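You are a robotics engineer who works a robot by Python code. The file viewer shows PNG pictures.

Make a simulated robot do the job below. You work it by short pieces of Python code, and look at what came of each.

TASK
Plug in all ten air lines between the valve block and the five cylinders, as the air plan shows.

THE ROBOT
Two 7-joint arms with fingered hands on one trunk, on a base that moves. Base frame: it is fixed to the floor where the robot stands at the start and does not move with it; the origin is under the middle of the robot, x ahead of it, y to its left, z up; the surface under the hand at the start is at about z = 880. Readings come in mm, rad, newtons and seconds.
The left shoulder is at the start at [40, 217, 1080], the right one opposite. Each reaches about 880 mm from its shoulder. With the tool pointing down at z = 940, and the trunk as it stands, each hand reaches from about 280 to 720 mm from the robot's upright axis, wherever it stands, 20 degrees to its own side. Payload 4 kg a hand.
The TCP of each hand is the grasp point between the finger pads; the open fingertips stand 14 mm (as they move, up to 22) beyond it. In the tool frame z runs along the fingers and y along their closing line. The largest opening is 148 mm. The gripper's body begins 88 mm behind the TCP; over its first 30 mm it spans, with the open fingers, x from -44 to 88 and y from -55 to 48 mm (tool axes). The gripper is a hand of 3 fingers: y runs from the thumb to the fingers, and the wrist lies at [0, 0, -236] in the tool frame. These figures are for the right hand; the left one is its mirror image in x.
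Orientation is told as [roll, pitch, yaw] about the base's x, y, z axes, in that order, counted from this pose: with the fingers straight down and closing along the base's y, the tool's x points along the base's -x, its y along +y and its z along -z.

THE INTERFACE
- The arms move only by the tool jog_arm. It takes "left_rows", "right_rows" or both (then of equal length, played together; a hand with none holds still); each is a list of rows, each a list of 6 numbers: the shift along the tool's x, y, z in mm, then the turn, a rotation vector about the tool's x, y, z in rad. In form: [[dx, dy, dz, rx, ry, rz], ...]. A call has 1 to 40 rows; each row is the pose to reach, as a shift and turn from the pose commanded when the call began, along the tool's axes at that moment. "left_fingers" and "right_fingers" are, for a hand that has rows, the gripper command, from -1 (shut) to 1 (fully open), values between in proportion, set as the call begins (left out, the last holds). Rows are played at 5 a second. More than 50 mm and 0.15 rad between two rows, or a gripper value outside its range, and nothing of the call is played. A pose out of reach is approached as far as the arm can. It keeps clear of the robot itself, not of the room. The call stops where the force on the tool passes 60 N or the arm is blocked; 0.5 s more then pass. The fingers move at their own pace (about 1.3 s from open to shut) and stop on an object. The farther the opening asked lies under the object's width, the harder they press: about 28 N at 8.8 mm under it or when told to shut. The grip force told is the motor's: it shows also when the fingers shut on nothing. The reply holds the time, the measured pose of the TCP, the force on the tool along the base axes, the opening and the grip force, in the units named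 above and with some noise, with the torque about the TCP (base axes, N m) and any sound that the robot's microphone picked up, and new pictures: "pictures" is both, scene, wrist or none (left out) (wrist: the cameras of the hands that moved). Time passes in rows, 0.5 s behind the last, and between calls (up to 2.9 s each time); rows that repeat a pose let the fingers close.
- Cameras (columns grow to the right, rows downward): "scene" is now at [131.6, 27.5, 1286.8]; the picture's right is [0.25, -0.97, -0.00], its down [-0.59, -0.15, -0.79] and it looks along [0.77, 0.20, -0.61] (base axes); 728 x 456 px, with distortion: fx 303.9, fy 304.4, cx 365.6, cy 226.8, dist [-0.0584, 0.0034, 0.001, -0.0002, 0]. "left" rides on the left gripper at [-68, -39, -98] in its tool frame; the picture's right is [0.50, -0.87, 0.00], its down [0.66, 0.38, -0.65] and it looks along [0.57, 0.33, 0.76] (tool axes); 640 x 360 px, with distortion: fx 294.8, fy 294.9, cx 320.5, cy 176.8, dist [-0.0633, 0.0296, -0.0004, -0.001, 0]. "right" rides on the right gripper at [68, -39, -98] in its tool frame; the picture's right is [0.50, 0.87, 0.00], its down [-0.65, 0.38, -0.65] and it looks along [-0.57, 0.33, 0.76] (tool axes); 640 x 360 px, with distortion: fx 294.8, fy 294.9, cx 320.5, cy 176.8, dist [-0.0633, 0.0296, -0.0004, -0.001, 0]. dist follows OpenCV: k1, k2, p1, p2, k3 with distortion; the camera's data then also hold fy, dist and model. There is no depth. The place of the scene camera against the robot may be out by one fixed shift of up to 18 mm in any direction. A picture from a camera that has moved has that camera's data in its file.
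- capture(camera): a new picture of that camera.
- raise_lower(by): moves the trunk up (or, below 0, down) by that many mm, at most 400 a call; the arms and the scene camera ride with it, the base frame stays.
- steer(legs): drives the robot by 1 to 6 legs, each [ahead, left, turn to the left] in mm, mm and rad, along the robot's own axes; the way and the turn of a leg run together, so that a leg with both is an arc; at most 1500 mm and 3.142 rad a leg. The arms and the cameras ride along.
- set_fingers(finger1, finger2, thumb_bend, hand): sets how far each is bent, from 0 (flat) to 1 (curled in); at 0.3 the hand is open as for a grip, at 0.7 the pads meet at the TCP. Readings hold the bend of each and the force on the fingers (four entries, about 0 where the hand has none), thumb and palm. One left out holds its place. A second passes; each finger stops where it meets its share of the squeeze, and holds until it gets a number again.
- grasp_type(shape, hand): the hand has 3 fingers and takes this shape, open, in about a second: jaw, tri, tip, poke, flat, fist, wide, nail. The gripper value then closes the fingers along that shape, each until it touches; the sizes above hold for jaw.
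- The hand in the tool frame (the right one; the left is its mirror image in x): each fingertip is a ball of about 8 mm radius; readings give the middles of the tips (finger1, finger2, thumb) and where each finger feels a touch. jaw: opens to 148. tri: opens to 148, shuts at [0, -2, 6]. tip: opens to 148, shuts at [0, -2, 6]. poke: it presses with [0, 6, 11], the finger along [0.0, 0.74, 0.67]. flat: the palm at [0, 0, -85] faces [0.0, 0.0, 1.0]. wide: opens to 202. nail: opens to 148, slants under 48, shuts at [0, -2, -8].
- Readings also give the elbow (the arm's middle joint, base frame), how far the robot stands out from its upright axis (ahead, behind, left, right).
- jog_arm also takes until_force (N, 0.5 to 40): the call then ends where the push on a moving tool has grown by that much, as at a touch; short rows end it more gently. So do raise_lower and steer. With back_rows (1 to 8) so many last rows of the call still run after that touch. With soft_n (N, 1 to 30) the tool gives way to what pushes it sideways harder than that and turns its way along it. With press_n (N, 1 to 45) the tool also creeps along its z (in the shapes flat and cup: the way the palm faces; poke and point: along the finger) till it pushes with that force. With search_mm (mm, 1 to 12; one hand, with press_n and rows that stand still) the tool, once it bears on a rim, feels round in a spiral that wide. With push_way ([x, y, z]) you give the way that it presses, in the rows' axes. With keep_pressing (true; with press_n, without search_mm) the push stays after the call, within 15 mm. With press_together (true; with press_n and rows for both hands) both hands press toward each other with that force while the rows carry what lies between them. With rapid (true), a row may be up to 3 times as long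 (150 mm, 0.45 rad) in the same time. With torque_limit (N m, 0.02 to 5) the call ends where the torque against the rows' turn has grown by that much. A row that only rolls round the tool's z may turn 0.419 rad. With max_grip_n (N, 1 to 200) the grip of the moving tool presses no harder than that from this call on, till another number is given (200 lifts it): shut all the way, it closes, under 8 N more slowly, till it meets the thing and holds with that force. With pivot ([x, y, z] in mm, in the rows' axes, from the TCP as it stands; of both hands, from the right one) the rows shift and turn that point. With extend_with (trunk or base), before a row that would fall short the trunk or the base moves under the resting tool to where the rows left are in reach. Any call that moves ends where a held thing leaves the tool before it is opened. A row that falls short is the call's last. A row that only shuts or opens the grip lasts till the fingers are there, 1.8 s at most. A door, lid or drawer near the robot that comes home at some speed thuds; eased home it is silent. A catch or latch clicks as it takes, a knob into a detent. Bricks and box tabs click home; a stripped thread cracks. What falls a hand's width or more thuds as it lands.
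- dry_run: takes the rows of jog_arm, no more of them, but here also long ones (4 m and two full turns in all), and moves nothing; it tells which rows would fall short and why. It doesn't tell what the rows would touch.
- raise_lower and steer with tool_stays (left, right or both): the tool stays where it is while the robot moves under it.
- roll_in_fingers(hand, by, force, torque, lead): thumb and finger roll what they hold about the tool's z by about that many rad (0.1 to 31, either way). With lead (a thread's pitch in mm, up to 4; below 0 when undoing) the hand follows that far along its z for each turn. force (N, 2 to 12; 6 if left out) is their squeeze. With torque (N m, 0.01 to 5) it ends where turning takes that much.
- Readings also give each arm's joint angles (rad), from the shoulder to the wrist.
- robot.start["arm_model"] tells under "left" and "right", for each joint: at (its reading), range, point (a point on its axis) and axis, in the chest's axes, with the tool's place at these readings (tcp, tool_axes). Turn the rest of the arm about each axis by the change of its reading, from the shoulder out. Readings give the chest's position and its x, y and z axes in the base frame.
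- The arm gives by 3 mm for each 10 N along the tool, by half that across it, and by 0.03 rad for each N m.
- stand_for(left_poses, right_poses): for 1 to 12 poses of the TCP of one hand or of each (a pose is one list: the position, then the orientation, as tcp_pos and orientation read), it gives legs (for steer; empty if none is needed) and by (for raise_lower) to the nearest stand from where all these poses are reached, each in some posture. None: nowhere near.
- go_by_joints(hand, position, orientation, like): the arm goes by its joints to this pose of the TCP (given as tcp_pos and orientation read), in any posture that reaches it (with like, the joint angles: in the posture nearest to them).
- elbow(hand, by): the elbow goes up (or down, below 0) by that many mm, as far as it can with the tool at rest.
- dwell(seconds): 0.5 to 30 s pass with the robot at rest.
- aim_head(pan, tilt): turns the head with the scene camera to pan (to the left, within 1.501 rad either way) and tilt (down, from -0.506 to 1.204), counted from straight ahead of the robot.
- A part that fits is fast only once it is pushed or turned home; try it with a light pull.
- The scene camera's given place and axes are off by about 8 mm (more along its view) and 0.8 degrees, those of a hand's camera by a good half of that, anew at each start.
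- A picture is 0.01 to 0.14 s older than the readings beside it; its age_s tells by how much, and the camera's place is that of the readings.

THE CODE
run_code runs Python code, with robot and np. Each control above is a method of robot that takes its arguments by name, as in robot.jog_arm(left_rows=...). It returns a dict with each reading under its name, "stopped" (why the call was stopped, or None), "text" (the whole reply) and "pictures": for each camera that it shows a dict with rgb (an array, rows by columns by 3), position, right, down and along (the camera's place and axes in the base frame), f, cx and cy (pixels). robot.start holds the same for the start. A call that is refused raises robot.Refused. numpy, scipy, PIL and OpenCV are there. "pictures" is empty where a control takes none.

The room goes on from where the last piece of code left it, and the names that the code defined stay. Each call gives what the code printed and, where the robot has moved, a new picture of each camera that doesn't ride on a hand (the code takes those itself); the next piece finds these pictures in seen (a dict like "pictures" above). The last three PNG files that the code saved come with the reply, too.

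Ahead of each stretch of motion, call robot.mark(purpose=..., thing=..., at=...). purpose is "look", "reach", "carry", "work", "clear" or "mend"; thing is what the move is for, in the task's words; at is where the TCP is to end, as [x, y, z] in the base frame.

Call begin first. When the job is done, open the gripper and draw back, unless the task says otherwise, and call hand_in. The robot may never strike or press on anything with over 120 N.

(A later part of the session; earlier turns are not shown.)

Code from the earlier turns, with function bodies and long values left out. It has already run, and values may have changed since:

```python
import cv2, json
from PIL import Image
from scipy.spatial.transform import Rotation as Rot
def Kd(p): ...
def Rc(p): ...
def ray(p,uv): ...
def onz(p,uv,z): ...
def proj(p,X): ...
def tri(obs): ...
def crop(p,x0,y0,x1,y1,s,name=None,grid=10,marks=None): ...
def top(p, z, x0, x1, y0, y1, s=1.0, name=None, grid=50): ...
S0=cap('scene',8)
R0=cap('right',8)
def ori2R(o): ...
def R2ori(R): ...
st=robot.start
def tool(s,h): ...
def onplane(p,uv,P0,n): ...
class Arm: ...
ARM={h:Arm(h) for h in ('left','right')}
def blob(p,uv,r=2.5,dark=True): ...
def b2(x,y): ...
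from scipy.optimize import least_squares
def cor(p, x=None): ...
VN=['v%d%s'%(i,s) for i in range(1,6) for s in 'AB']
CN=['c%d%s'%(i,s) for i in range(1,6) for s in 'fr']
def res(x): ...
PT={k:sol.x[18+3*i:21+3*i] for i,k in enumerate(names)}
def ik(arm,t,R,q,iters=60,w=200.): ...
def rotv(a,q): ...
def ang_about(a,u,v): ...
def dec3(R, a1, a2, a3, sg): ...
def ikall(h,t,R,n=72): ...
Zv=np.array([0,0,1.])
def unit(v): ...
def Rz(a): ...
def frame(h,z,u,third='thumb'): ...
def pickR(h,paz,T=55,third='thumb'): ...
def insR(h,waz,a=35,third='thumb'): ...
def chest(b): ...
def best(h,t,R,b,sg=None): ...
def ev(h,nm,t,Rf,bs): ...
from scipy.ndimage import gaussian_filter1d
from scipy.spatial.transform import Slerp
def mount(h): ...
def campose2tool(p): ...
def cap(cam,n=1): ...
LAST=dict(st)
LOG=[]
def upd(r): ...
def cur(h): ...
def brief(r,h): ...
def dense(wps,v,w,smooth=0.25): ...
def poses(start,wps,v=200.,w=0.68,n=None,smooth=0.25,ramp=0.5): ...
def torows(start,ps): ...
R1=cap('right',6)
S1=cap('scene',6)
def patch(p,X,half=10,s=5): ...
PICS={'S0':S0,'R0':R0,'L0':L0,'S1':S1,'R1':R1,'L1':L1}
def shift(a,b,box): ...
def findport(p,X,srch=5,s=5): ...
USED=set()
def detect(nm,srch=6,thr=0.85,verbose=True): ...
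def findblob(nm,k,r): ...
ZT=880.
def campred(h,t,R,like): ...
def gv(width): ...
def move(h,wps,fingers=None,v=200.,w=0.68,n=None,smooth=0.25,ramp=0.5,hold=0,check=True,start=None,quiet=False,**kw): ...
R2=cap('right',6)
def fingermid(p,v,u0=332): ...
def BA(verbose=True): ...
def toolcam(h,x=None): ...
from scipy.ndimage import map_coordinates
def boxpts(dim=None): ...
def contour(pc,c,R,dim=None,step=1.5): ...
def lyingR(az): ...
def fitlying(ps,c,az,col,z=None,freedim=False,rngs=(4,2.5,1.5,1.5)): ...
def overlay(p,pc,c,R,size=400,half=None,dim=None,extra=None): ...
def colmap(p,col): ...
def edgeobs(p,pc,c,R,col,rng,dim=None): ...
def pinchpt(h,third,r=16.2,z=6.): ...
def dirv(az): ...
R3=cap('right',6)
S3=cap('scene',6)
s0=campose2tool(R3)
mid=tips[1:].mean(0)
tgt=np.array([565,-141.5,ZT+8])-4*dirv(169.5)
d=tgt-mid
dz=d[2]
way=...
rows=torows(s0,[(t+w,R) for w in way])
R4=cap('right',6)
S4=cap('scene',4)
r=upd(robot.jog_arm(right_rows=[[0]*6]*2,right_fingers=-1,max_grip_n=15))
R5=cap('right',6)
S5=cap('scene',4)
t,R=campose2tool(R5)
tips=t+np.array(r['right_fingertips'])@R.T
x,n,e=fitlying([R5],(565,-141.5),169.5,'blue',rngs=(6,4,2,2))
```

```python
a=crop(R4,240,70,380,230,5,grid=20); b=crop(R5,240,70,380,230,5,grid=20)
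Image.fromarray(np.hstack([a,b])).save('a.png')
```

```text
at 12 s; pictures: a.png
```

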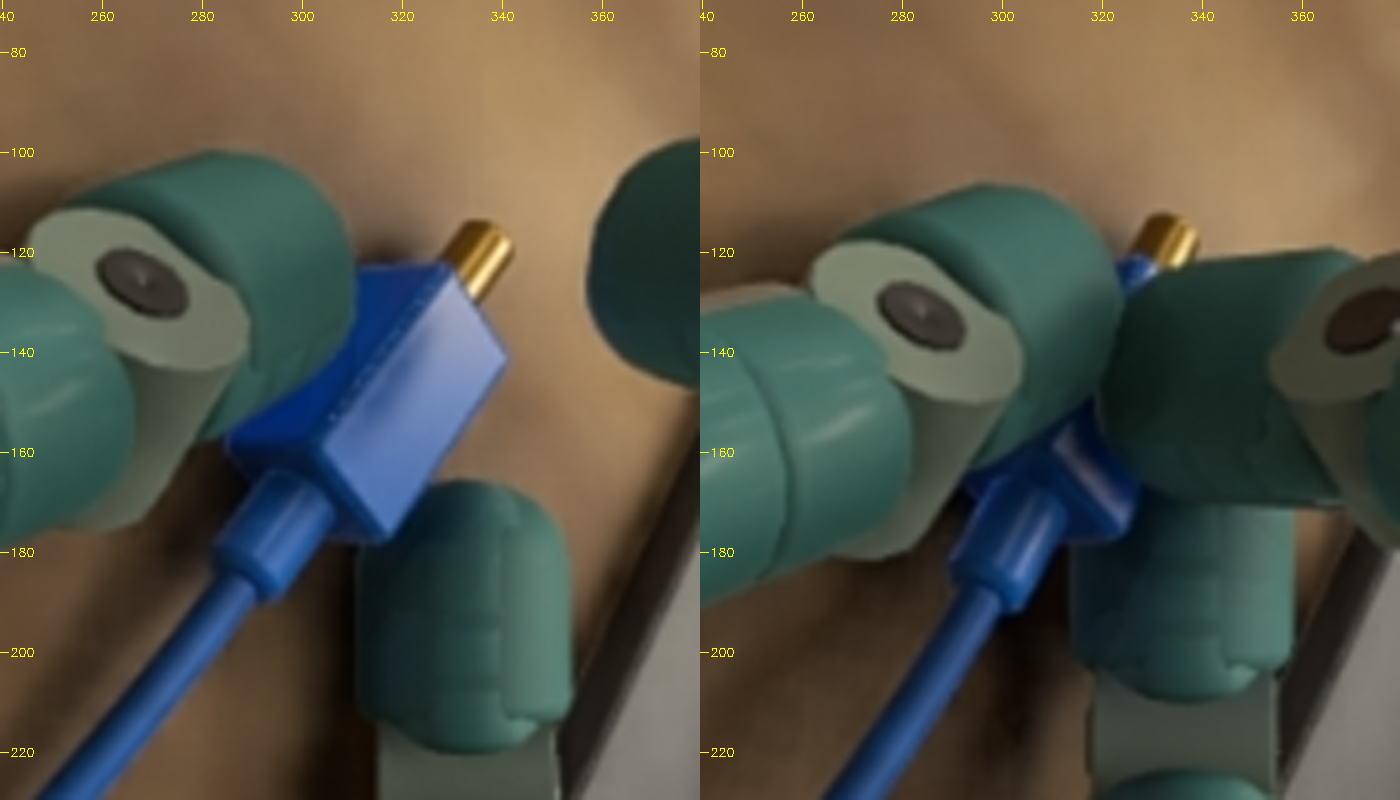

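```python
def gframe(h,third,a=35):
    # nominal plug axes in the tool frame: x along the pin, z out of the top face
    u=np.array([0,-1.,0]) if third=='thumb' else np.array([0.866*(1 if h=='right' else -1),0.5,0]); u=unit(u); z=np.array([0,0,1.]); a=np.radians(a)
    p=z*np.cos(a)+u*np.sin(a); top_=u*np.cos(a)-z*np.sin(a)
    return np.c_[p,np.cross(top_,p),top_]
tc=toolcam('right'); G=gframe('right','f1'); P0=pinchpt('right','f1',13.5)
print('camera in grasp frame',G.T@(tc['position']-P0))
def model(d):
    L,W,H,PL,BL=d; s=1
    return {'ftn':[L/2,s*W/2,H/2],'ftf':[L/2,-s*W/2,H/2],'rtn':[-L/2,s*W/2,H/2],'rtf':[-L/2,-s*W/2,H/2],'rbn':[-L/2,s*W/2,-H/2],'pin':[L/2+PL,0,0],'boot':[-L/2-BL,0,0]}
o4={'ftn':(329.5,122),'ftf':(341.3,141),'rtf':(316.5,178),'rtn':(303,158.5),'rbn':(284.5,158.5),'pin':(338,116.5),'boot':(288.5,184)}
o5={'ftn':(328,120.5),'rtf':(323,177),'rtn':(309.5,157),'rbn':(292.5,165.5),'pin':(335,115.5),'boot':(296,187)}
t4,R4_=campose2tool(R4)
def res(x):
    m=model(x[12:]); r=[]
    for i,o in enumerate((o4,o5)):
        c=P0+G@x[6*i:6*i+3]; R=G@Rot.from_rotvec(x[6*i+3:6*i+6]).as_matrix()
        for k,uv in o.items(): r.append((proj(tc,c+R@np.array(m[k]))-uv)/0.7)
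        if i==0: r.append([((t4+R4_@c)[2]-879.5-x[14]/2)/1.]); r.append((R4_@R)[2,:2]/0.01)
    r.append([x[7]/0.7,x[9]/0.1])
    return np.concatenate(r)
sol=least_squares(res,np.r_[np.zeros(12),22,12,12,12,8]); print(sol.x[:6].round(2),sol.x[6:12].round(2),sol.x[12:].round(1),sol.fun.round(1))
print('tips in grasp frame',((np.array(r['right_fingertips'])-P0)@G).round(1))
```

```text
camera in grasp frame [-62.64034088  65.37873297  91.06993443]
[ 1.98 -0.63 -5.48 -0.    0.01 -0.03] [ 1.09 -0.28 -2.51 -0.12  0.16  0.02] [23.  11.  11.3 11.7  9.6] [ 0.5  0.7 -0.4 -0.5 -0.9 -1.4 -0.7  0.7  1.1  0.2  0.7 -0.3 -0.3  0.5  0.4 -0.8  0.1  0.7  0.3  2.  -1.4 -2.   2.3 -3.5 -2.9  0.3  0.9  2.5  0.6 -0.4 -1.2]
tips in grasp frame [[  2.8   0.6   8.7]
 [  0.9 -12.1   1.3]
 [  0.3  11.9  -0.7]]
at 12 s; pictures: none, as the robot has not moved
```

```python
DIM=np.array([22.5,11.8,11.8]); PINL=12.
HELD={}
HELD['right']=(P0+G@np.array([1.1,-0.2,-2.5]),G@Rot.from_rotvec([0,0.12,0]).as_matrix())
def pintip(h): c,R=HELD[h]; return c+R[:,0]*(DIM[0]/2+PINL)
def inspose(h,X,waz,gap):
    w=dirv(waz); Rw=np.c_[-Zv,np.cross(w,-Zv),w]; R=Rw@HELD[h][1].T
    return np.array(X)+[0,0,gap]-R@pintip(h),R
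def slerp(Ra,Rb,s): return Slerp([0,1],Rot.from_matrix([Ra,Rb]))(s).as_matrix()
s0=cur('right'); ti,Ri=inspose('right',PT['c4r'],-130,18)
wps=[(s0[0]+[-10,0,45],s0[1]),(np.array([495,-115,1120.]),slerp(s0[1],Ri,0.65)),(ti+[-10,-25,75],Ri),(ti,Ri)]
ps=poses(s0,wps,v=170); print(len(ps)); print(robot.dry_run(right_rows=torows(s0,ps))['text'])
```

```text
19
every row is in reach
right fingertips at the last pose, as now bent (base frame): [[574.0, 62.0, 984.0], [570.0, 75.0, 985.0], [589.0, 61.0, 986.0]]
at 12 s; pictures: scene
```

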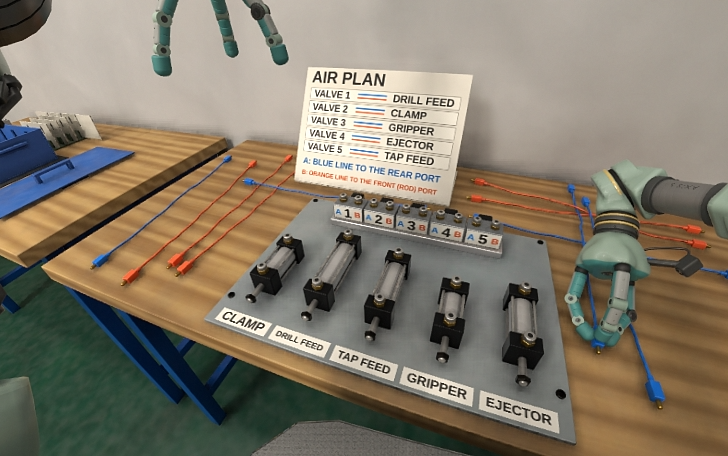

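```python
robot.mark(purpose='carry',thing='blue air line to the gripper cylinder rear port',at=ti.tolist())
r=move('right',wps[:2],v=150,w=0.6,max_grip_n=25)
R6=cap('right',4); S6=cap('scene',4)
crop(R6,0,0,640,360,2,'a.png',grid=40);
```

```text
stopped: None | t 16.0 | chest [124.5, 98.6, 1078.2]
tcp_pos [494.2, -116.3, 1119.2]; orientation [0.161, -0.093, 1.039]; ft_force [-0.1, 0.6, 0.6]; wrist_torque [0.0, 0.04, -0.02]; grip_width 8.7; gripper_force 17.6; bend [0.74, 0.68, 0.66]; finger forces [5.6, 19.6, 0.0, 0.1, 19.6, 0.0]; fingertips [[0.7, 0.1, 1.7], [-9.5, 6.6, 5.7], [-0.5, -13.1, 5.2]]; joint angles [2.29, 0.84, -1.649, 1.826, -1.607, 2.225, 0.836]; elbow [363.5, -367.0, 1252.7]
  * right_touch: [[-3.5, -1.3, 7.5], [-7.8, 2.6, 5.2], [-1.7, -9.3, 4.6]]
  * right joints allow a turn about the tool's z of: [2.443, -3.84]
at 16 s; pictures: scene, a.png
```

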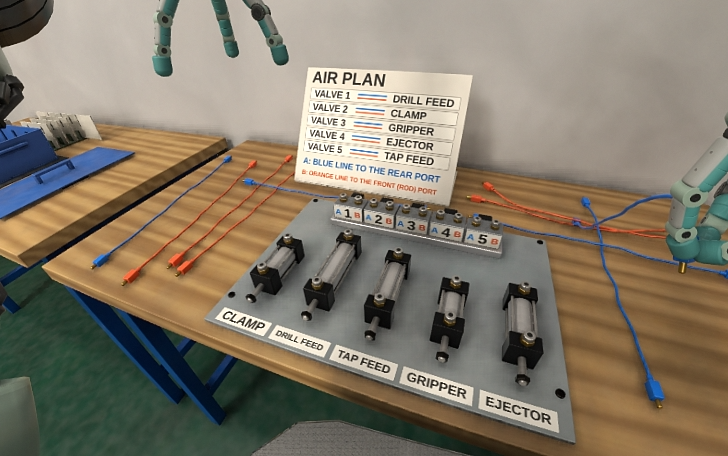

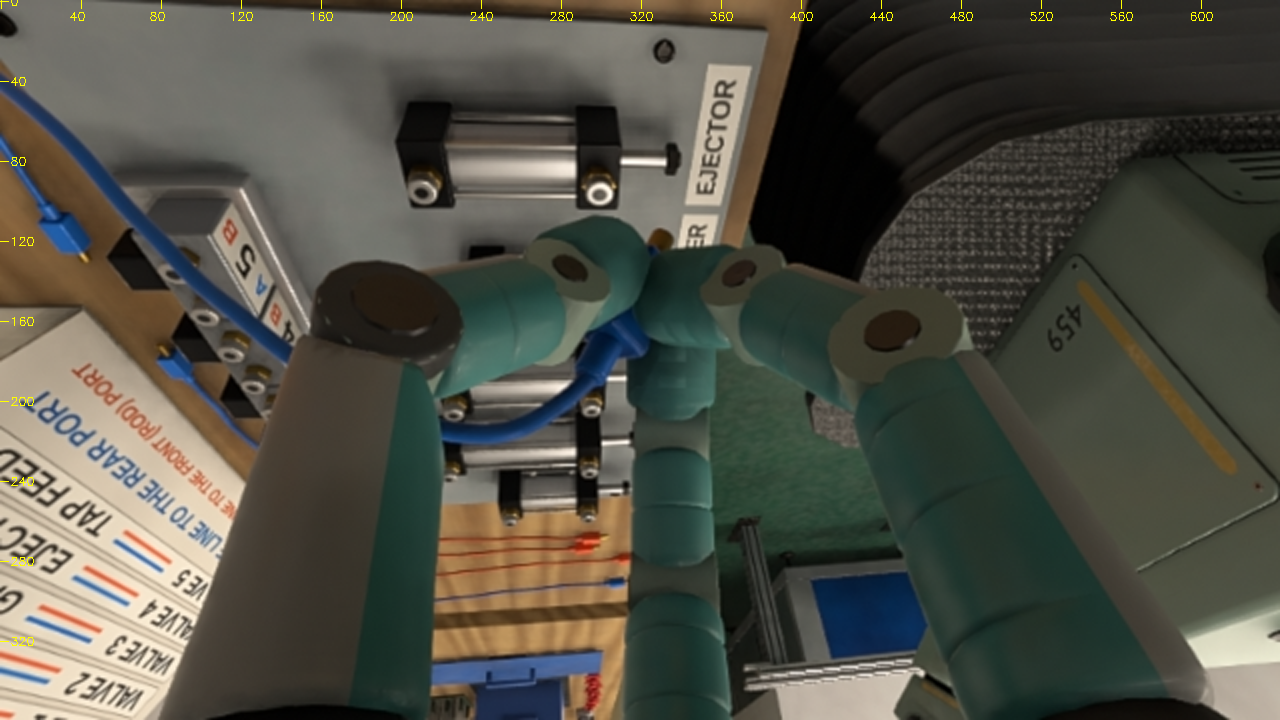

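```python
r=move('right',wps[2:],v=150,w=0.6)
R7=cap('right',6); S7=cap('scene',6)
crop(R7,0,0,640,360,2,'a.png',grid=40)
t,R=campose2tool(R7); c,Rh=HELD['right']
Image.fromarray(np.hstack([overlay(p,cor(p),t+R@c,R@Rh,700,half=hf,extra=[PT['c4r']]) for p,hf in ((R7,80),(S7,45))])).save('b.png')
```

```text
stopped: stopped in row 2 (right hand): the held thing left the tool; the commanded pose is now the measured one | t 20.1 | chest [124.5, 98.6, 1078.2]
tcp_pos [494.3, -115.2, 1120.5]; orientation [0.164, -0.094, 1.041]; ft_force [-1.2, -0.2, 0.0]; wrist_torque [-0.03, -0.03, 0.01]; grip_width 0.2; gripper_force 10.0; bend [0.72, 0.68, 0.7]; finger forces [0.0, 0.0, 0.0, 0.0, 0.0, 0.1]; fingertips [[3.6, 1.9, 5.7], [-8.4, 5.2, 8.3], [0.6, -9.3, 5.7]]; joint angles [2.288, 0.838, -1.648, 1.826, -1.606, 2.224, 0.84]; elbow [361.4, -367.0, 1251.8]
  * right joints allow a turn about the tool's z of: [2.094, -3.84]
  * heard: thud
  * stopped in row 2 (right hand): the held thing left the tool; the commanded pose is now the measured one
at 20 s; pictures: scene, a.png, b.png
```

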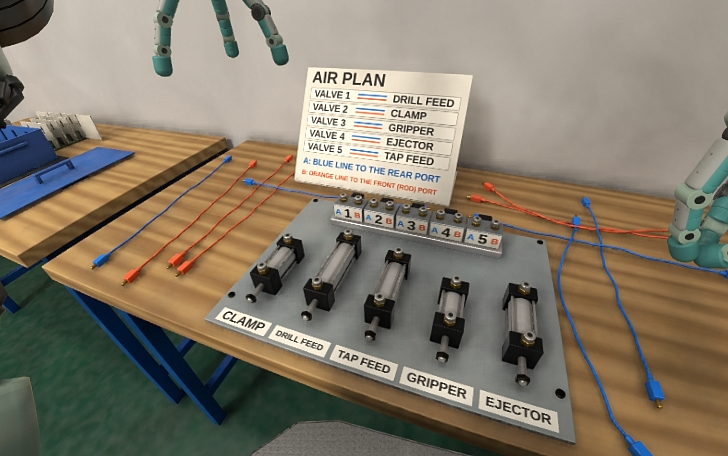

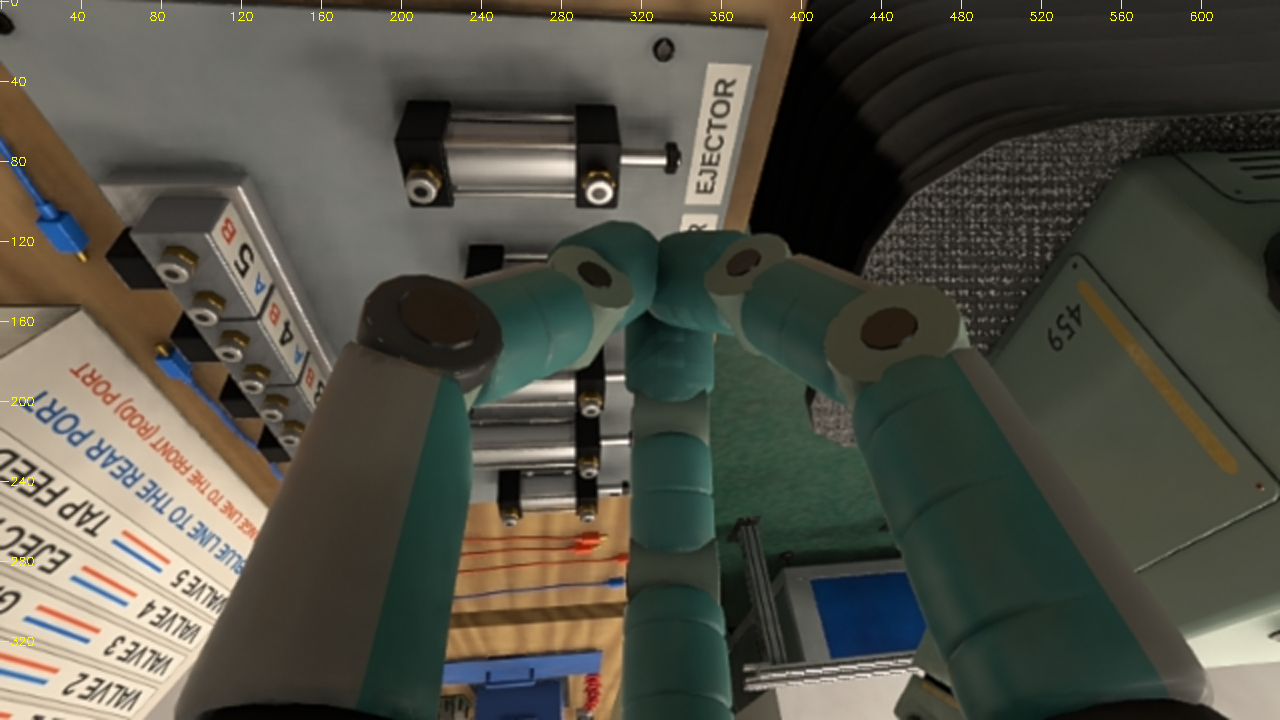

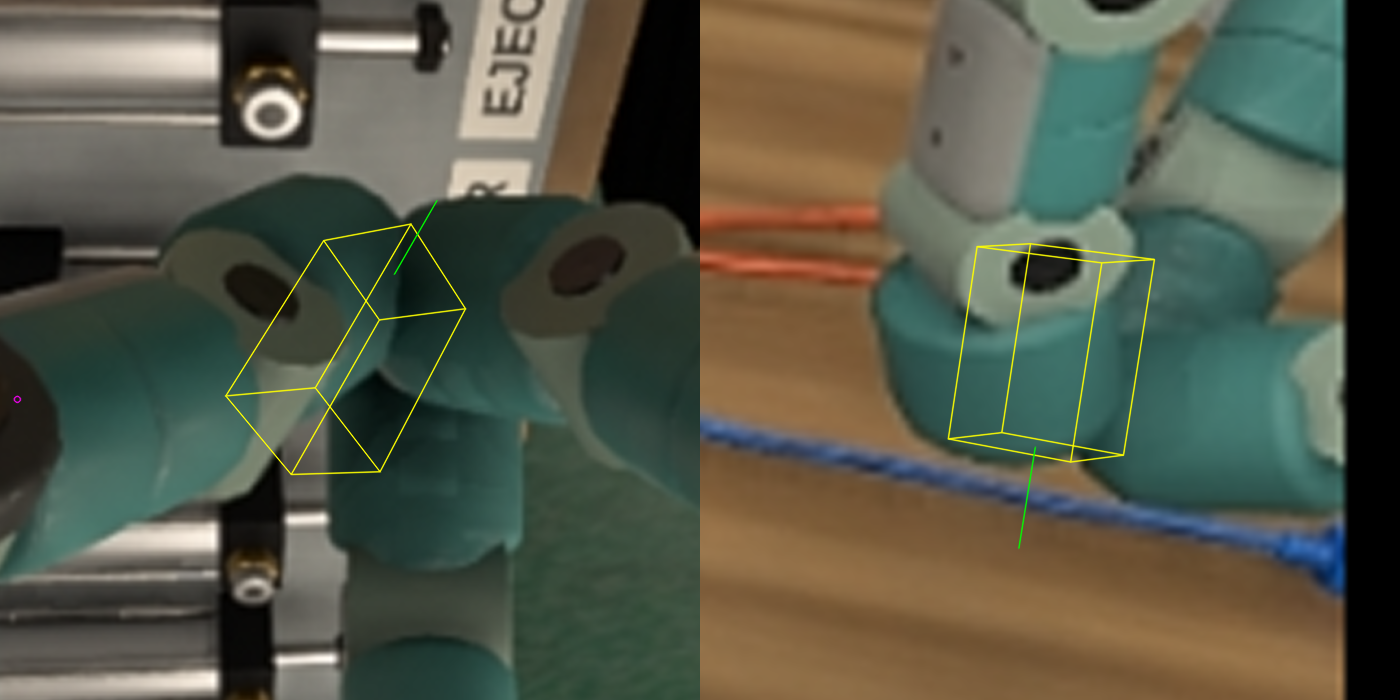

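```python
PICS['R7']=R7; detect('R7'); PICS['S7']=S7; detect('S7',verbose=False)
a=top(cor(S7),884,330,1100,-560,150,1.2)
Image.fromarray(a).save('a.png')
crop(S7,560,380,728,456,6,'b.png')
Rc7=cor(R7)
for uv in [(375,110),(385,60),(400,5),(430,140),(457,95),(500,70),(640,50),(520,2)]:
    print(uv,[onz(Rc7,uv,z).round(0)[:2].tolist() for z in (850,880,930,980)])
```

```text
R7 c1f:0.91(0.3,5.7) c1r:0.88(1.2,5.2) c2f:0.86(0.3,3.8) c3f:0.87(0.0,2.9) c5f:0.97(-0.2,2.1) c5r:0.99(-0.1,2.0) v3A:0.98(0.8,3.1) v3B:0.97(0.8,2.9) v4A:0.98(0.7,2.7) v4B:0.98(0.5,2.5) v5A:0.99(0.4,2.4) v5B:0.99(0.3,2.3)
(375, 110) [[389.0, 76.0], [399.0, 53.0], [416.0, 13.0], [433.0, -27.0]]
(385, 60) [[387.0, -5.0], [398.0, -22.0], [415.0, -50.0], [432.0, -78.0]]
(400, 5) [[381.0, -73.0], [392.0, -84.0], [410.0, -103.0], [427.0, -121.0]]
(430, 140) [[281.0, 148.0], [300.0, 118.0], [332.0, 68.0], [364.0, 18.0]]
(457, 95) [[265.0, 56.0], [286.0, 34.0], [320.0, -3.0], [354.0, -40.0]]
(500, 70) [[215.0, 16.0], [239.0, -2.0], [281.0, -33.0], [322.0, -65.0]]
(640, 50) [[14.0, -4.0], [56.0, -21.0], [126.0, -49.0], [196.0, -78.0]]
(520, 2) [[233.0, -74.0], [257.0, -85.0], [295.0, -103.0], [334.0, -122.0]]
at 20 s; pictures: a.png, b.png
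```

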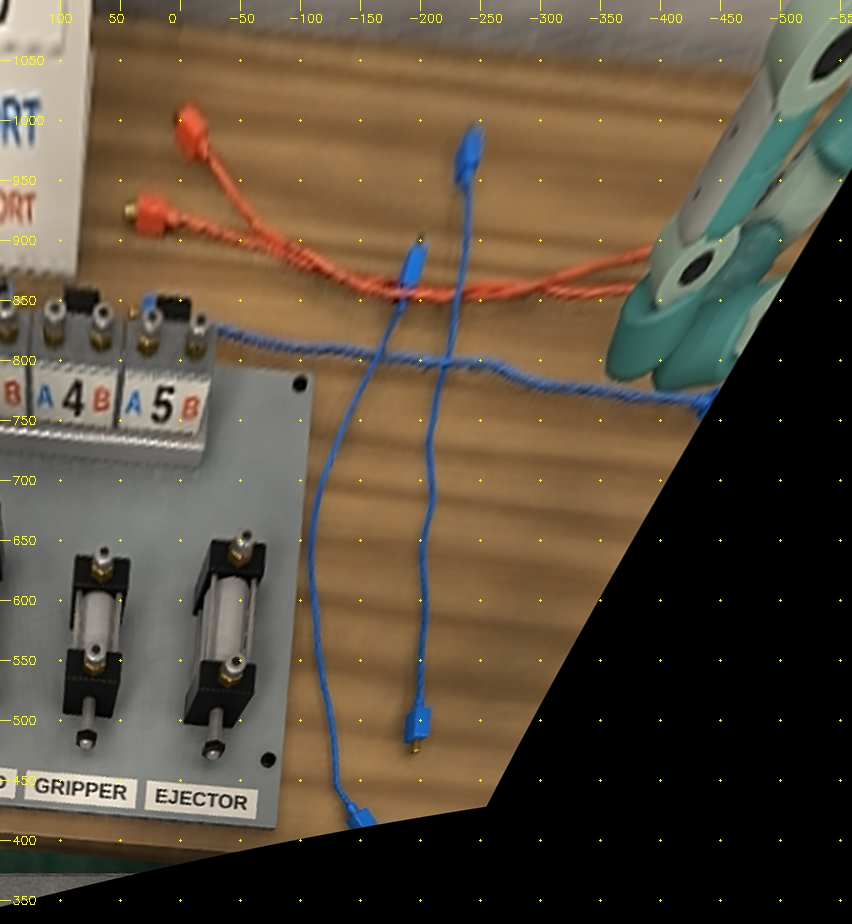

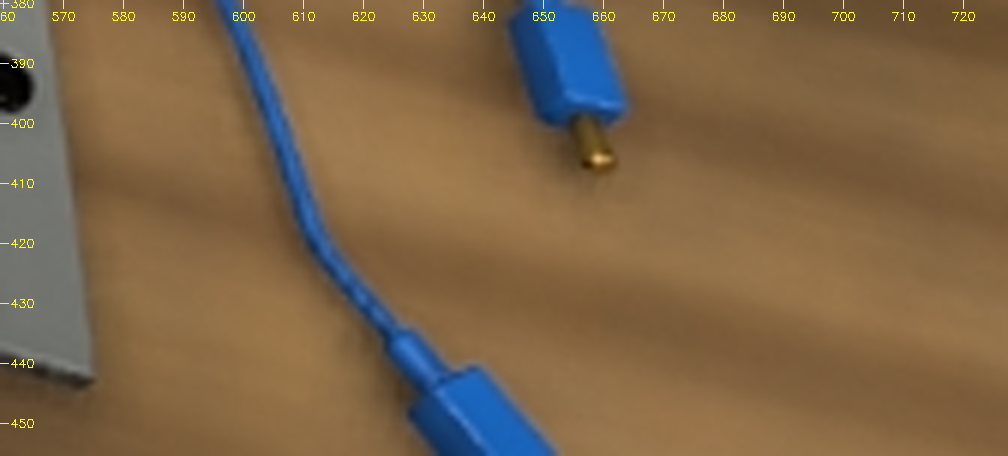

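```python
BA(False)
DIM=np.array([22.5,11.8,11.8]); PINL=12.; PINR=3.; BOOTL=9.5; BOOTR=3.2
def classes(p):
    if 'cls' in p: return p['cls']
    a=p['rgbf']+3; s=a.sum(2); R,G,B=a[...,0],a[...,1],a[...,2]
    c={'blue':((B-G)/s>0.035)&(B>R),'orange':((R-G)-1.8*(G-B)>0.02*s)&((R-G)>0.1*s),'fing':((G-R)/s>0.02)&((B-G)/s<=0.035)}
    c['brass']=(B/R<0.33)&~c['orange']&(R>G)
    p['cls']=c; return c
def silh(pc,c,R,step=1.5):
    # samples on the outline: point in the plug's frame, picture normal, part
    B=boxpts(); out=[]
    uvB=proj(pc,c+B@R.T); hull=cv2.convexHull(uvB.astype(np.float32)).reshape(-1,2)
    e=R.T@(pc['position']-c); an=np.linspace(0,2*np.pi,24,endpoint=False)
    parts=[('box',B)]
    for nm,x0,x1,r in (('pin',DIM[0]/2,DIM[0]/2+PINL,PINR),('boot',-DIM[0]/2,-DIM[0]/2-BOOTL,BOOTR)):
        ring=np.c_[np.zeros(24),r*np.cos(an),r*np.sin(an)]; parts.append((nm,np.vstack([ring+[x0,0,0],ring+[x1,0,0]])))
    UV=[proj(pc,c+P@R.T) for nm,P in parts]; H=[cv2.convexHull(u.astype(np.float32),returnPoints=False).ravel() for u in UV]
    polys=[u[h].astype(np.float32) for u,h in zip(UV,H)]
    for i,((nm,P),uv,h) in enumerate(zip(parts,UV,H)):
        cen=uv.mean(0)
        for a,b in zip(h,np.roll(h,-1)):
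            d=uv[b]-uv[a]; L=np.linalg.norm(d)
            if L<1e-6: continue
            n=np.array([d[1],-d[0]])/L
            if n@(uv[a]-cen)<0: n=-n
            k=max(int(L/step),1)
            for s in (np.arange(k)+0.5)/k:
                if nm=='box' and min(s,1-s)*L<1.2: continue
                q=uv[a]+s*d
                if any(cv2.pointPolygonTest(polys[j],(float(q[0]),float(q[1])),True)>-1.0 for j in range(3) if j!=i): continue
                X=P[a]*(1-s)+P[b]*s
                if nm=='boot' and X[0]<-DIM[0]/2-BOOTL+1: continue
                out.append((X,n,nm,q,min(L/step/k,1)))
    return out,polys
def eobs(p,pc,c,R,col,rng):
    cl=classes(p); ts=np.arange(-rng-2,rng+2.01,0.25); obs=[]; Hh,Ww=cl['fing'].shape
    for X,n,nm,uv,w in silh(pc,c,R)[0]:
        q=uv+ts[:,None]*n
        if q.min()<0 or q[:,0].max()>Ww-1 or q[:,1].max()>Hh-1: continue
        qi=np.round(q).astype(int); m=cl['brass' if nm=='pin' else col][qi[:,1],qi[:,0]]; fg=cl['fing'][qi[:,1],qi[:,0]]
        rgb=np.stack([map_coordinates(p['rgbf'][...,i],q[:,::-1].T,order=1) for i in range(3)],1)
        g=gaussian_filter1d(np.linalg.norm(np.gradient(np.sqrt(rgb+5),axis=0),axis=1),2)
        ks=[k for k in range(6,len(ts)-6) if abs(ts[k])<=rng and g[k]>=g[k-1] and g[k]>g[k+1] and g[k]>0.1 and m[k-6:k-1].any() and not m[k+6]]
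        if not ks: continue
        k=min(ks,key=lambda k:abs(ts[k])); t=ts[k]+0.25*0.5*(g[k-1]-g[k+1])/(g[k-1]-2*g[k]+g[k+1])
        obs.append((X,n,uv+t*n,w*(0.25 if fg[k+6] else 1.),nm))
    return obs
def cover(p,pc,c,R,col):
    cl=classes(p); B=boxpts(); g=np.array([[i,j,k] for i in np.linspace(-.5,.5,7) for j in (-.45,0,.45) for k in (-.45,0,.45)])*DIM
    pin=np.array([[DIM[0]/2+PINL*s,0,0] for s in np.linspace(.4,.9,4)]*3); boot=np.array([[-DIM[0]/2-BOOTL*s,j,k] for s in np.linspace(.2,1.5,4) for j,k in ((0,0),(1.5,0),(-1.5,0))])
    sc=0; Hh,Ww=cl['fing'].shape
    for P,m in ((g,cl[col]),(boot,cl[col]),(pin,cl['brass'])):
        q=np.round(proj(pc,c+P@R.T)).astype(int); q[:,0]=q[:,0].clip(0,Ww-1); q[:,1]=q[:,1].clip(0,Hh-1)
        sc+=m[q[:,1],q[:,0]].sum()+0.5*cl['fing'][q[:,1],q[:,0]].sum()
    return sc
def fitplug(views,c0,R0_,col,sig,grid=0,rngs=(5,3,2,1.5)):
    # sig: prior spread of shift (3) and turn (3) in the plug's first axes
    sig=np.array(sig,float); f=lambda x:(c0+R0_@x[:3],R0_@Rot.from_rotvec(x[3:]).as_matrix()); x=np.zeros(6)
    if grid:
        cand=[np.array([a,b,0,0,0,e]) for a in np.arange(-grid,grid+.1,1.5) for b in np.arange(-grid,grid+.1,1.5) for e in (-0.2,0,0.2)]
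        x=max(cand,key=lambda x:sum(cover(p,pc,*f(x),col) for p,pc in views)-0.01*np.abs(x[:2]).sum()-2*abs(x[5]))
    for rng in rngs:
        O=[eobs(p,pc,*f(x),col,rng) for p,pc in views]
        A=[(pc,np.array([o[0] for o in ob]),np.array([o[1] for o in ob]),np.array([o[2] for o in ob]),np.sqrt([o[3] for o in ob])) for ob,(p,pc) in zip(O,views) if ob]
        def res(x):
            c,R=f(x); r=[x/sig]
            for pc,X,N,U,W in A:
                e=((proj(pc,c+X@R.T)-U)*N).sum(1); s=max(rng/4,0.5)
                r.append(np.sign(e)*np.sqrt(np.log1p((e/s)**2))*W*0.6)
            return np.concatenate(r)
        sol=least_squares(res,x,x_scale=[1,1,1,.05,.05,.05]); x=sol.x
    info={'x':x.round(2).tolist(),'n':[{k:sum(o[4]==k for o in ob) for k in ('box','pin','boot')} for ob in O],'rms':float(np.sqrt(np.mean(sol.fun[6:]**2)).round(2)) if len(sol.fun)>6 else None}
    return (*f(x),info)
def overlay(p,pc,c,R,size=500,half=None,extra=None):
    uv=proj(pc,c); dep=(c-pc['position'])@pc['along']
    if half is None: half=30*pc['f']/dep
    s=size/(2*half); M=np.array([[s,0,size/2-uv[0]*s],[0,s,size/2-uv[1]*s]])
    im=cv2.warpAffine(p['rgb'],M,(size,size),flags=cv2.INTER_CUBIC)
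    T=lambda q:tuple(np.round((q*s+M[:,2])*16).astype(int).tolist())
    for poly,cc in zip(silh(pc,c,R)[1],((255,255,0),(0,255,0),(255,255,255))):
        for a,b in zip(poly,np.roll(poly,-1,0)): cv2.line(im,T(a),T(b),cc,1,cv2.LINE_AA,4)
    if extra is not None:
        for X in extra: cv2.circle(im,T(proj(pc,X)),48,(255,0,255),1,cv2.LINE_AA,4)
    return im
ZT=879.5; tc=toolcam('right'); ims=[]
for p in (R3,R4):
    c,R,info=fitplug([(p,cor(p))],np.array([565,-141.5,ZT+6]),lyingR(170),'blue',[5,5,.7,.02,.02,.2],grid=4); print(c.round(1),np.degrees(np.arctan2(R[1,0],R[0,0])).round(1),info); ims.append(overlay(p,cor(p),c,R,380))
for p in (R5,R6):
    c,R,info=fitplug([(p,tc)],P0+G@[1,0,-3.5],G,'blue',[3,.5,3,.1,.2,.06]); print(info); ims.append(overlay(p,tc,c,R,380))
Image.fromarray(np.hstack(ims)).save('a.png')
c,R,info=fitplug([(S7,cor(S7))],np.array([876,-193,ZT+6]),lyingR(-18),'blue',[8,8,.3,.02,.02,.2],grid=6,rngs=(2,1.5,1)); print(c.round(1),np.degrees(np.arctan2(R[1,0],R[0,0])).round(1),info)
Image.fromarray(overlay(S7,cor(S7),c,R,380,half=20)).save('b.png')
```

```text
[ 564.4 -141.3  885.3] 170.2 {'x': [0.67, -0.1, -0.17, -0.0, 0.0, 0.0], 'n': [{'box': 36, 'pin': 2, 'boot': 6}], 'rms': 0.36}
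[ 563.1 -142.9  885.9] 171.9 {'x': [1.59, 1.68, 0.42, 0.0, -0.01, 0.03], 'n': [{'box': 34, 'pin': 0, 'boot': 8}], 'rms': 0.28}
{'x': [0.55, -0.01, -0.25, 0.0, 0.15, -0.01], 'n': [{'box': 2, 'pin': 9, 'boot': 5}], 'rms': 0.25}
{'x': [0.58, -0.04, -0.87, -0.0, 0.22, -0.04], 'n': [{'box': 6, 'pin': 11, 'boot': 4}], 'rms': 0.26}
[ 873.6 -192.6  885.5] -14.2 {'x': [-2.46, -0.33, -0.01, -0.0, -0.0, 0.07], 'n': [{'box': 4, 'pin': 0, 'boot': 0}], 'rms': 0.35}
at 20 s; pictures: a.png, b.png
```

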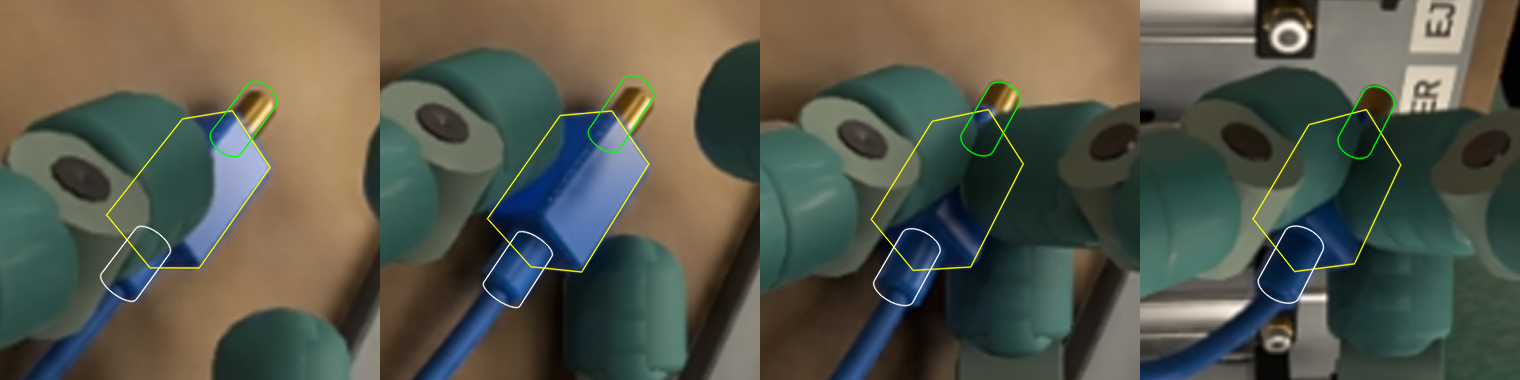

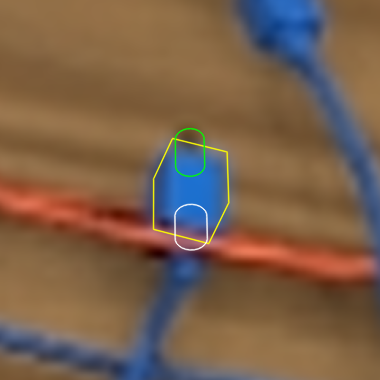

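```python
S7b=cap('scene',12)
a=crop(S3,560,185,610,255,12); b=crop(S7b,555,195,615,265,12)
Image.fromarray(np.hstack([a,b])).save('a.png')
best_=[]
for L,W,PL,PR in [(22,11,11,2.5),(22,12,10,2.5),(22,11.5,11,2.75),(23,11.5,10,2.5),(24,12,10,2.5)]:
    DIM=np.array([L,W,W],float); PINL=PL; PINR=PR
    c,R,info=fitplug([(R4,cor(R4))],np.array([563,-143,ZT+6]),lyingR(171),'blue',[5,5,2,.02,.02,.2]); print(L,W,PL,PR,c.round(1),info); best_.append(overlay(R4,cor(R4),c,R,310,half=50))
Image.fromarray(np.hstack(best_)).save('b.png')
```

```text
22 11 11 2.5 [ 564.7 -144.3  888.3] {'x': [-1.85, 1.07, 2.76, -0.0, -0.0, -0.02], 'n': [{'box': 30, 'pin': 11, 'boot': 9}], 'rms': 0.37}
22 12 10 2.5 [ 563.7 -143.9  886.9] {'x': [-0.88, 0.78, 1.44, 0.0, -0.01, 0.03], 'n': [{'box': 41, 'pin': 13, 'boot': 9}], 'rms': 0.38}
22 11.5 11 2.75 [ 563.8 -143.   886.5] {'x': [-0.79, -0.09, 0.98, -0.01, -0.0, -0.01], 'n': [{'box': 31, 'pin': 11, 'boot': 8}], 'rms': 0.44}
23 11.5 10 2.5 [ 563.2 -142.7  886. ] {'x': [-0.15, -0.35, 0.51, 0.0, -0.01, -0.0], 'n': [{'box': 36, 'pin': 13, 'boot': 9}], 'rms': 0.35}
24 12 10 2.5 [ 561.5 -140.3  883. ] {'x': [1.9, -2.38, -2.54, 0.01, 0.0, 0.0], 'n': [{'box': 35, 'pin': 19, 'boot': 8}], 'rms': 0.45}
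at 20 s; pictures: a.png, b.png
```

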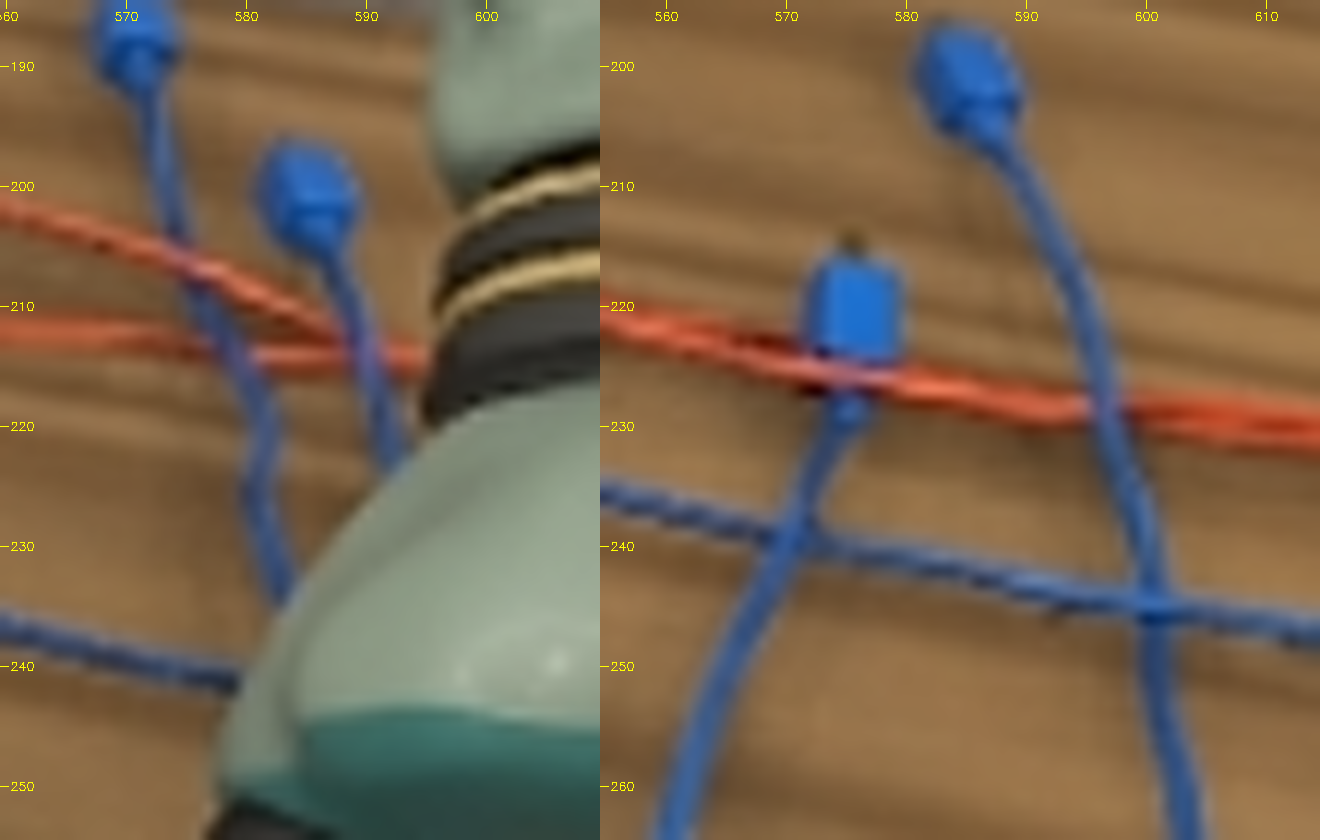

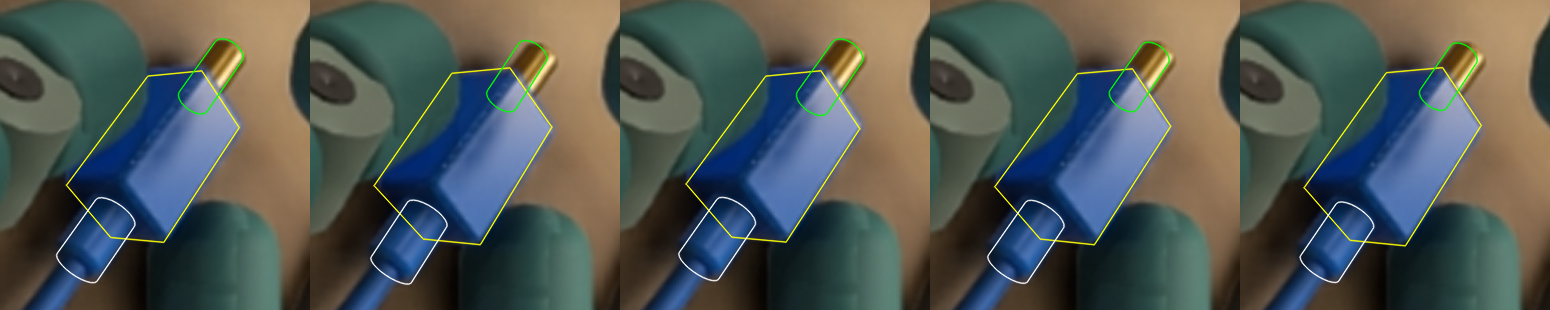

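```python
DIM=np.array([23,11.5,11.8]); PINL=10.5; PINR=2.6; BOOTL=9.5; BOOTR=3.1
def azof(R): return np.degrees(np.arctan2(R[1,0],R[0,0]))
c,R,info=fitplug([(S7b,cor(S7b))],np.array([411,-153,ZT+6]),lyingR(222),'blue',[8,8,.3,.02,.02,.2],grid=6,rngs=(3,2,1.5)); print(c.round(1),azof(R).round(1),info)
Image.fromarray(overlay(S7b,cor(S7b),c,R,380,half=30)).save('b.png')
def base(): 
    x,y,th=LAST['robot x, y, heading']; return (x,y,th,LAST['chest position'][2]-1080.8)
def best2(h,t,R,b,q0=None,elmin=1000):
    c_,Rb=chest(b); q,el,D=ikall(h,Rb.T@(t-c_),Rb.T@R)
    if len(q)==0: return 'none D%d'%D
    lim=ARM[h].lim; m=np.minimum(q-lim[:,0],lim[:,1]-q).min(1); E=c_+el@Rb.T
    ok=(E[:,2]>elmin)&(el[:,1]*(1 if h=='left' else -1)>120); s=''
    for sg in (1,-1):
        mm=np.where(ok&(np.sign(q[:,5])==sg),m,-1); i=mm.argmax()
        s+=(' [%+d] %.2f %s E%s'%(sg,mm[i],q[i].round(1).tolist(),E[i].round(-1).astype(int).tolist()) if mm[i]>=0 else ' [%+d] -'%sg)
    return s+' D%d'%D
for az in (200,210,222):
    for T in (50,60):
        Rp=pickR('right',az,T,'f1'); print(az,T,best2('right',np.r_[c[:2],900],Rp,base()))
```

```text
[ 410.7 -151.3  885.5] -146.4 {'x': [-0.88, -1.5, -0.0, -0.0, 0.0, -0.15], 'n': [{'box': 15, 'pin': 0, 'boot': 10}], 'rms': 0.11}
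200 50  [+1] 0.51 [1.8, 0.7, -2.0, 1.9, -1.7, 2.4, 1.0] E[460, -330, 1140] [-1] 0.04 [1.6, 0.7, -1.7, 1.9, -2.8, -2.8, 0.1] E[450, -340, 1070] D421
200 60  [+1] 0.40 [1.8, 0.6, -2.2, 1.8, -1.6, 2.4, 0.9] E[470, -290, 1140] [-1] 0.10 [1.6, 0.6, -1.9, 1.8, -2.7, -2.8, 0.0] E[470, -320, 1090] D447
210 50  [+1] 0.51 [1.8, 0.6, -2.0, 2.0, -1.8, 2.4, 0.9] E[470, -300, 1150] [-1] 0.02 [1.6, 0.7, -1.7, 2.0, -2.8, -2.8, 0.0] E[470, -320, 1090] D411
210 60  [+1] 0.36 [1.8, 0.5, -2.1, 1.9, -1.8, 2.5, 0.8] E[480, -280, 1140] [-1] 0.07 [1.7, 0.6, -1.9, 1.9, -2.8, -2.8, -0.0] E[480, -290, 1100] D436
222 50  [+1] 0.47 [1.9, 0.5, -2.1, 2.0, -1.8, 2.3, 0.8] E[480, -280, 1160] [-1] - D395
222 60  [+1] 0.37 [1.8, 0.4, -2.1, 1.9, -1.9, 2.5, 0.7] E[490, -250, 1150] [-1] 0.05 [1.7, 0.5, -2.0, 1.9, -2.8, -2.8, -0.1] E[490, -270, 1110] D419
at 20 s; pictures: b.png
```

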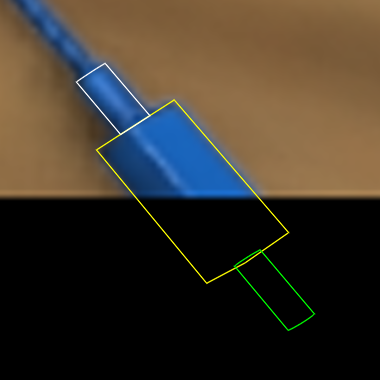

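```python
BX=unit(np.r_[(PT['c2r']-PT['c2f'])[:2],0]); BY=np.cross(Zv,BX); BR=np.c_[BX,BY,Zv]
def obstacles():
    O=[]
    def box(nm,c,hs): O.append((nm,np.array(c,float),BR,np.array(hs,float)))
    for i in range(1,6):
        f,r_=PT['c%df'%i],PT['c%dr'%i]; m=(f+r_)/2; L=np.linalg.norm(f-r_)
        box('cyl%d'%i,[m[0],m[1],907],[L/2+12,21,22]); box('rod%d'%i,np.r_[(f-30*BX)[:2],907],[20,9,9])
    for k in CN+VN:
        if k in USED: box('plug '+k,PT[k]+[0,0,8],[7,7,23])
        else: box('port '+k,PT[k]-[0,0,8],[7,7,8])
    m=(PT['v1A']+PT['v5B'])/2
    box('valves',np.r_[(m+12*BX)[:2],910],[38,178,27])
    m=(PT['bFL']+PT['bFR']+PT['bBL']+PT['bBR'])/4; box('board',[m[0],m[1],882.5],[190,265,3.5])
    O.append(('plan',PLANC,PLANR,PLANH))
    return O
# the plan's face from two scene pictures
cS0,cS1=cor(S0),cor(S1)
cornersP=[tri([(cS0,a),(cS1,b)])[0] for a,b in (((282,159.8),(295.5,179.5)),((413.5,176),(448,205)),((432,65),(473,76.5)),((294,60.5),(308,68.5)))]
print(np.array(cornersP).round(0))
bl,br,tr_,tl_=cornersP; ey=BY; ez=unit((tl_+tr_-bl-br)-BY*((tl_+tr_-bl-br)@BY)); PLANR=np.c_[np.cross(ey,ez),ey,ez]
PLANH=np.array([6,np.linalg.norm(bl-br)/2+3,np.linalg.norm(tl_-bl)/2+3]); PLANC=np.mean(cornersP,0)+PLANR[:,0]*2
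def handspheres(h,rs=(18,18,18)):
    s=1 if h=='right' else -1; S=[]
    for nm,e,r in zip(('f1','f2','th'),([0.866*s,0.5,0],[-0.866*s,0.5,0],[0,-1,0]),rs):
        e=np.array(e); J=[(r,6),(r+13,-15.5),(r*0.55+38.5,-42),(40,-88)]
        for (a,b),rad in zip(zip(J[:-1],J[1:]),(9,10,12)):
            for k in np.linspace(0,1,4)[:-1]: S.append((nm,e*(a[0]+k*(b[0]-a[0]))+[0,0,a[1]+k*(b[1]-a[1])],rad))
    for a in np.arange(12)*np.pi/6:
        for z in (-96,-115): S.append(('palm',np.array([39*np.cos(a),39*np.sin(a),z]),11))
    for z,r in ((-140,42),(-175,38),(-205,42),(-236,50)): S.append(('wrist',np.array([0,0,z*1.]),r))
    m,M=mount(h); S.append(('camera',m-M[:,2]*12,22))
    return [a[0] for a in S],np.array([a[1] for a in S]),np.array([a[2] for a in S],float)
def clearance(h,ps,rs=(18,18,18),n=3,skip=()):
    nm,P,rad=handspheres(h,rs); out={}
    for i,(t,R) in enumerate(ps):
        X=t+P@R.T
        for on,c,Ro_,hs in obstacles():
            if on in skip: continue
            q=np.abs((X-c)@Ro_)-hs; d=np.linalg.norm(np.maximum(q,0),axis=1)+np.minimum(q.max(1),0)-rad; j=d.argmin()
            if on not in out or d[j]<out[on][0]: out[on]=(round(float(d[j]),1),nm[j],i)
        d=X[:,2]-rad-ZT; d=np.where(P[:,2]>0,999,d); j=d.argmin()
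        if 'table' not in out or d[j]<out['table'][0]: out['table']=(round(float(d[j]),1),nm[j],i)
    return sorted(((v[0],k,v[1],v[2]) for k,v in out.items()))[:n]
THIRD={'right':'f1','left':'f1'}; GR={}
def grasppose(h,c,az,T,back=2.0):
    Rp=pickR(h,az,T,THIRD[h]); return np.r_[c[:2],ZT+9]-back*dirv(az)-Rp@pinchpt(h,THIRD[h],18.5),Rp
def lookpose(h,c,az,T):
    t,Rp=grasppose(h,c,az,T); return t+[0,0,17]-20*dirv(az),Rp
az=213.6; T=58; c=np.array([410.7,-151.3,ZT+6]); tl_,Rp=lookpose('right',c,az,T)
s0=cur('right'); wps=[(tl_+[10,5,50],slerp(s0[1],Rp,0.9)),(tl_,Rp)]
ps=poses(s0,wps,v=150,w=0.6); print(len(ps),clearance('right',ps+[grasppose('right',c,az,T)],(23,23,23),4))
print(robot.dry_run(right_rows=torows(s0,ps))['text'])
```

```text
[[ 942.  522.  863.]
 [ 875.   88.  885.]
 [1008.   74. 1143.]
 [1104.  513. 1132.]]
12 [(0.1, 'table', 'th', 12), (2.8, 'board', 'f2', 12), (13.5, 'cyl5', 'palm', 11), (17.6, 'port c5f', 'palm', 11)]
every row is in reach
right fingertips at the last pose, as now bent (base frame): [[424.0, -144.0, 917.0], [421.0, -134.0, 909.0], [431.0, -147.0, 910.0]]
at 20 s; pictures: scene
```

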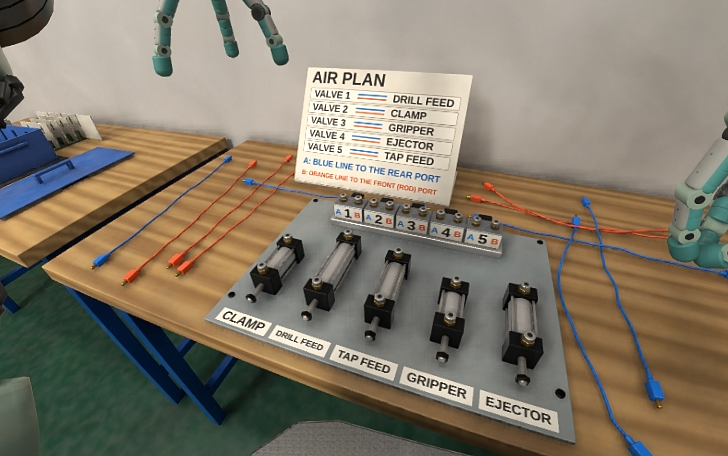

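```python
bl=onz(cS1,(295.5,179.5),882); br=onz(cS1,(448,205),882); n_=cornersP[2]-cornersP[1]; n_-=BY*(n_@BY); print(bl.round(),br.round(),n_.round())
ez=unit(n_); PLANR=np.c_[np.cross(BY,ez),BY,ez]; PLANH=np.array([8,np.linalg.norm(bl-br)/2+4,np.linalg.norm(n_)/2+4]); PLANC=(bl+br)/2+n_/2
def look_lying(h,c,az,col,name='a.png',grid=6):
    p=cap(h,5); t,R=campose2tool(p); pc=cor(p)
    c2,R2_,info=fitplug([(p,pc)],np.r_[c[:2],ZT+5.9],lyingR(az),col,[6,6,.5,.02,.02,.25],grid=grid)
    tips=t+np.array(LAST[h+'_fingertips'])@R.T
    print('plug',c2.round(1),'az',azof(R2_).round(1),info)
    Image.fromarray(np.hstack([cv2.resize(p['rgb'],(800,450),interpolation=cv2.INTER_CUBIC),overlay(p,pc,c2,R2_,450,half=70)])).save(name)
    GR[h]=dict(p=p,c=c2,az=azof(R2_),col=col); return c2,azof(R2_)
T=54; tl_,Rp=lookpose('right',c,az,T); wps=[(tl_+[10,5,50],slerp(s0[1],Rp,0.9)),(tl_,Rp)]
robot.mark(purpose='mend',thing='blue air line plug that slipped out',at=grasppose('right',c,az,T)[0].tolist())
r=move('right',wps,fingers=gv(30),v=150,w=0.6)
c,az=look_lying('right',c,az,'blue')
```

```text
[913. 503. 882.] [877.  89. 882.] [133. -12. 258.]
stopped: None | t 22.9 | chest [124.5, 99.9, 1078.1]
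tcp_pos [429.4, -138.6, 915.6]; orientation [0.6, 0.774, 1.362]; ft_force [-0.5, -0.1, -0.5]; wrist_torque [0.03, 0.01, 0.01]; grip_width 28.7; gripper_force 0.1; bend [0.62, 0.62, 0.62]; finger forces [0.0, 0.1, 0.0, 0.1, 0.0, 0.0]; fingertips [[19.6, 11.2, 6.2], [-19.7, 12.4, 6.0], [-0.3, -23.0, 6.1]]; joint angles [1.901, 0.494, -2.11, 1.888, -1.745, 2.414, 0.778]; elbow [481.7, -266.1, 1175.3]
  * right joints allow a turn about the tool's z of: [2.443, -3.665]
plug [ 409.  -151.6  885.5] az -152.1 {'x': [1.54, -0.69, 0.09, 0.01, -0.01, -0.1], 'n': [{'box': 38, 'pin': 14, 'boot': 5}], 'rms': 0.42}
at 23 s; pictures: scene, a.png
```

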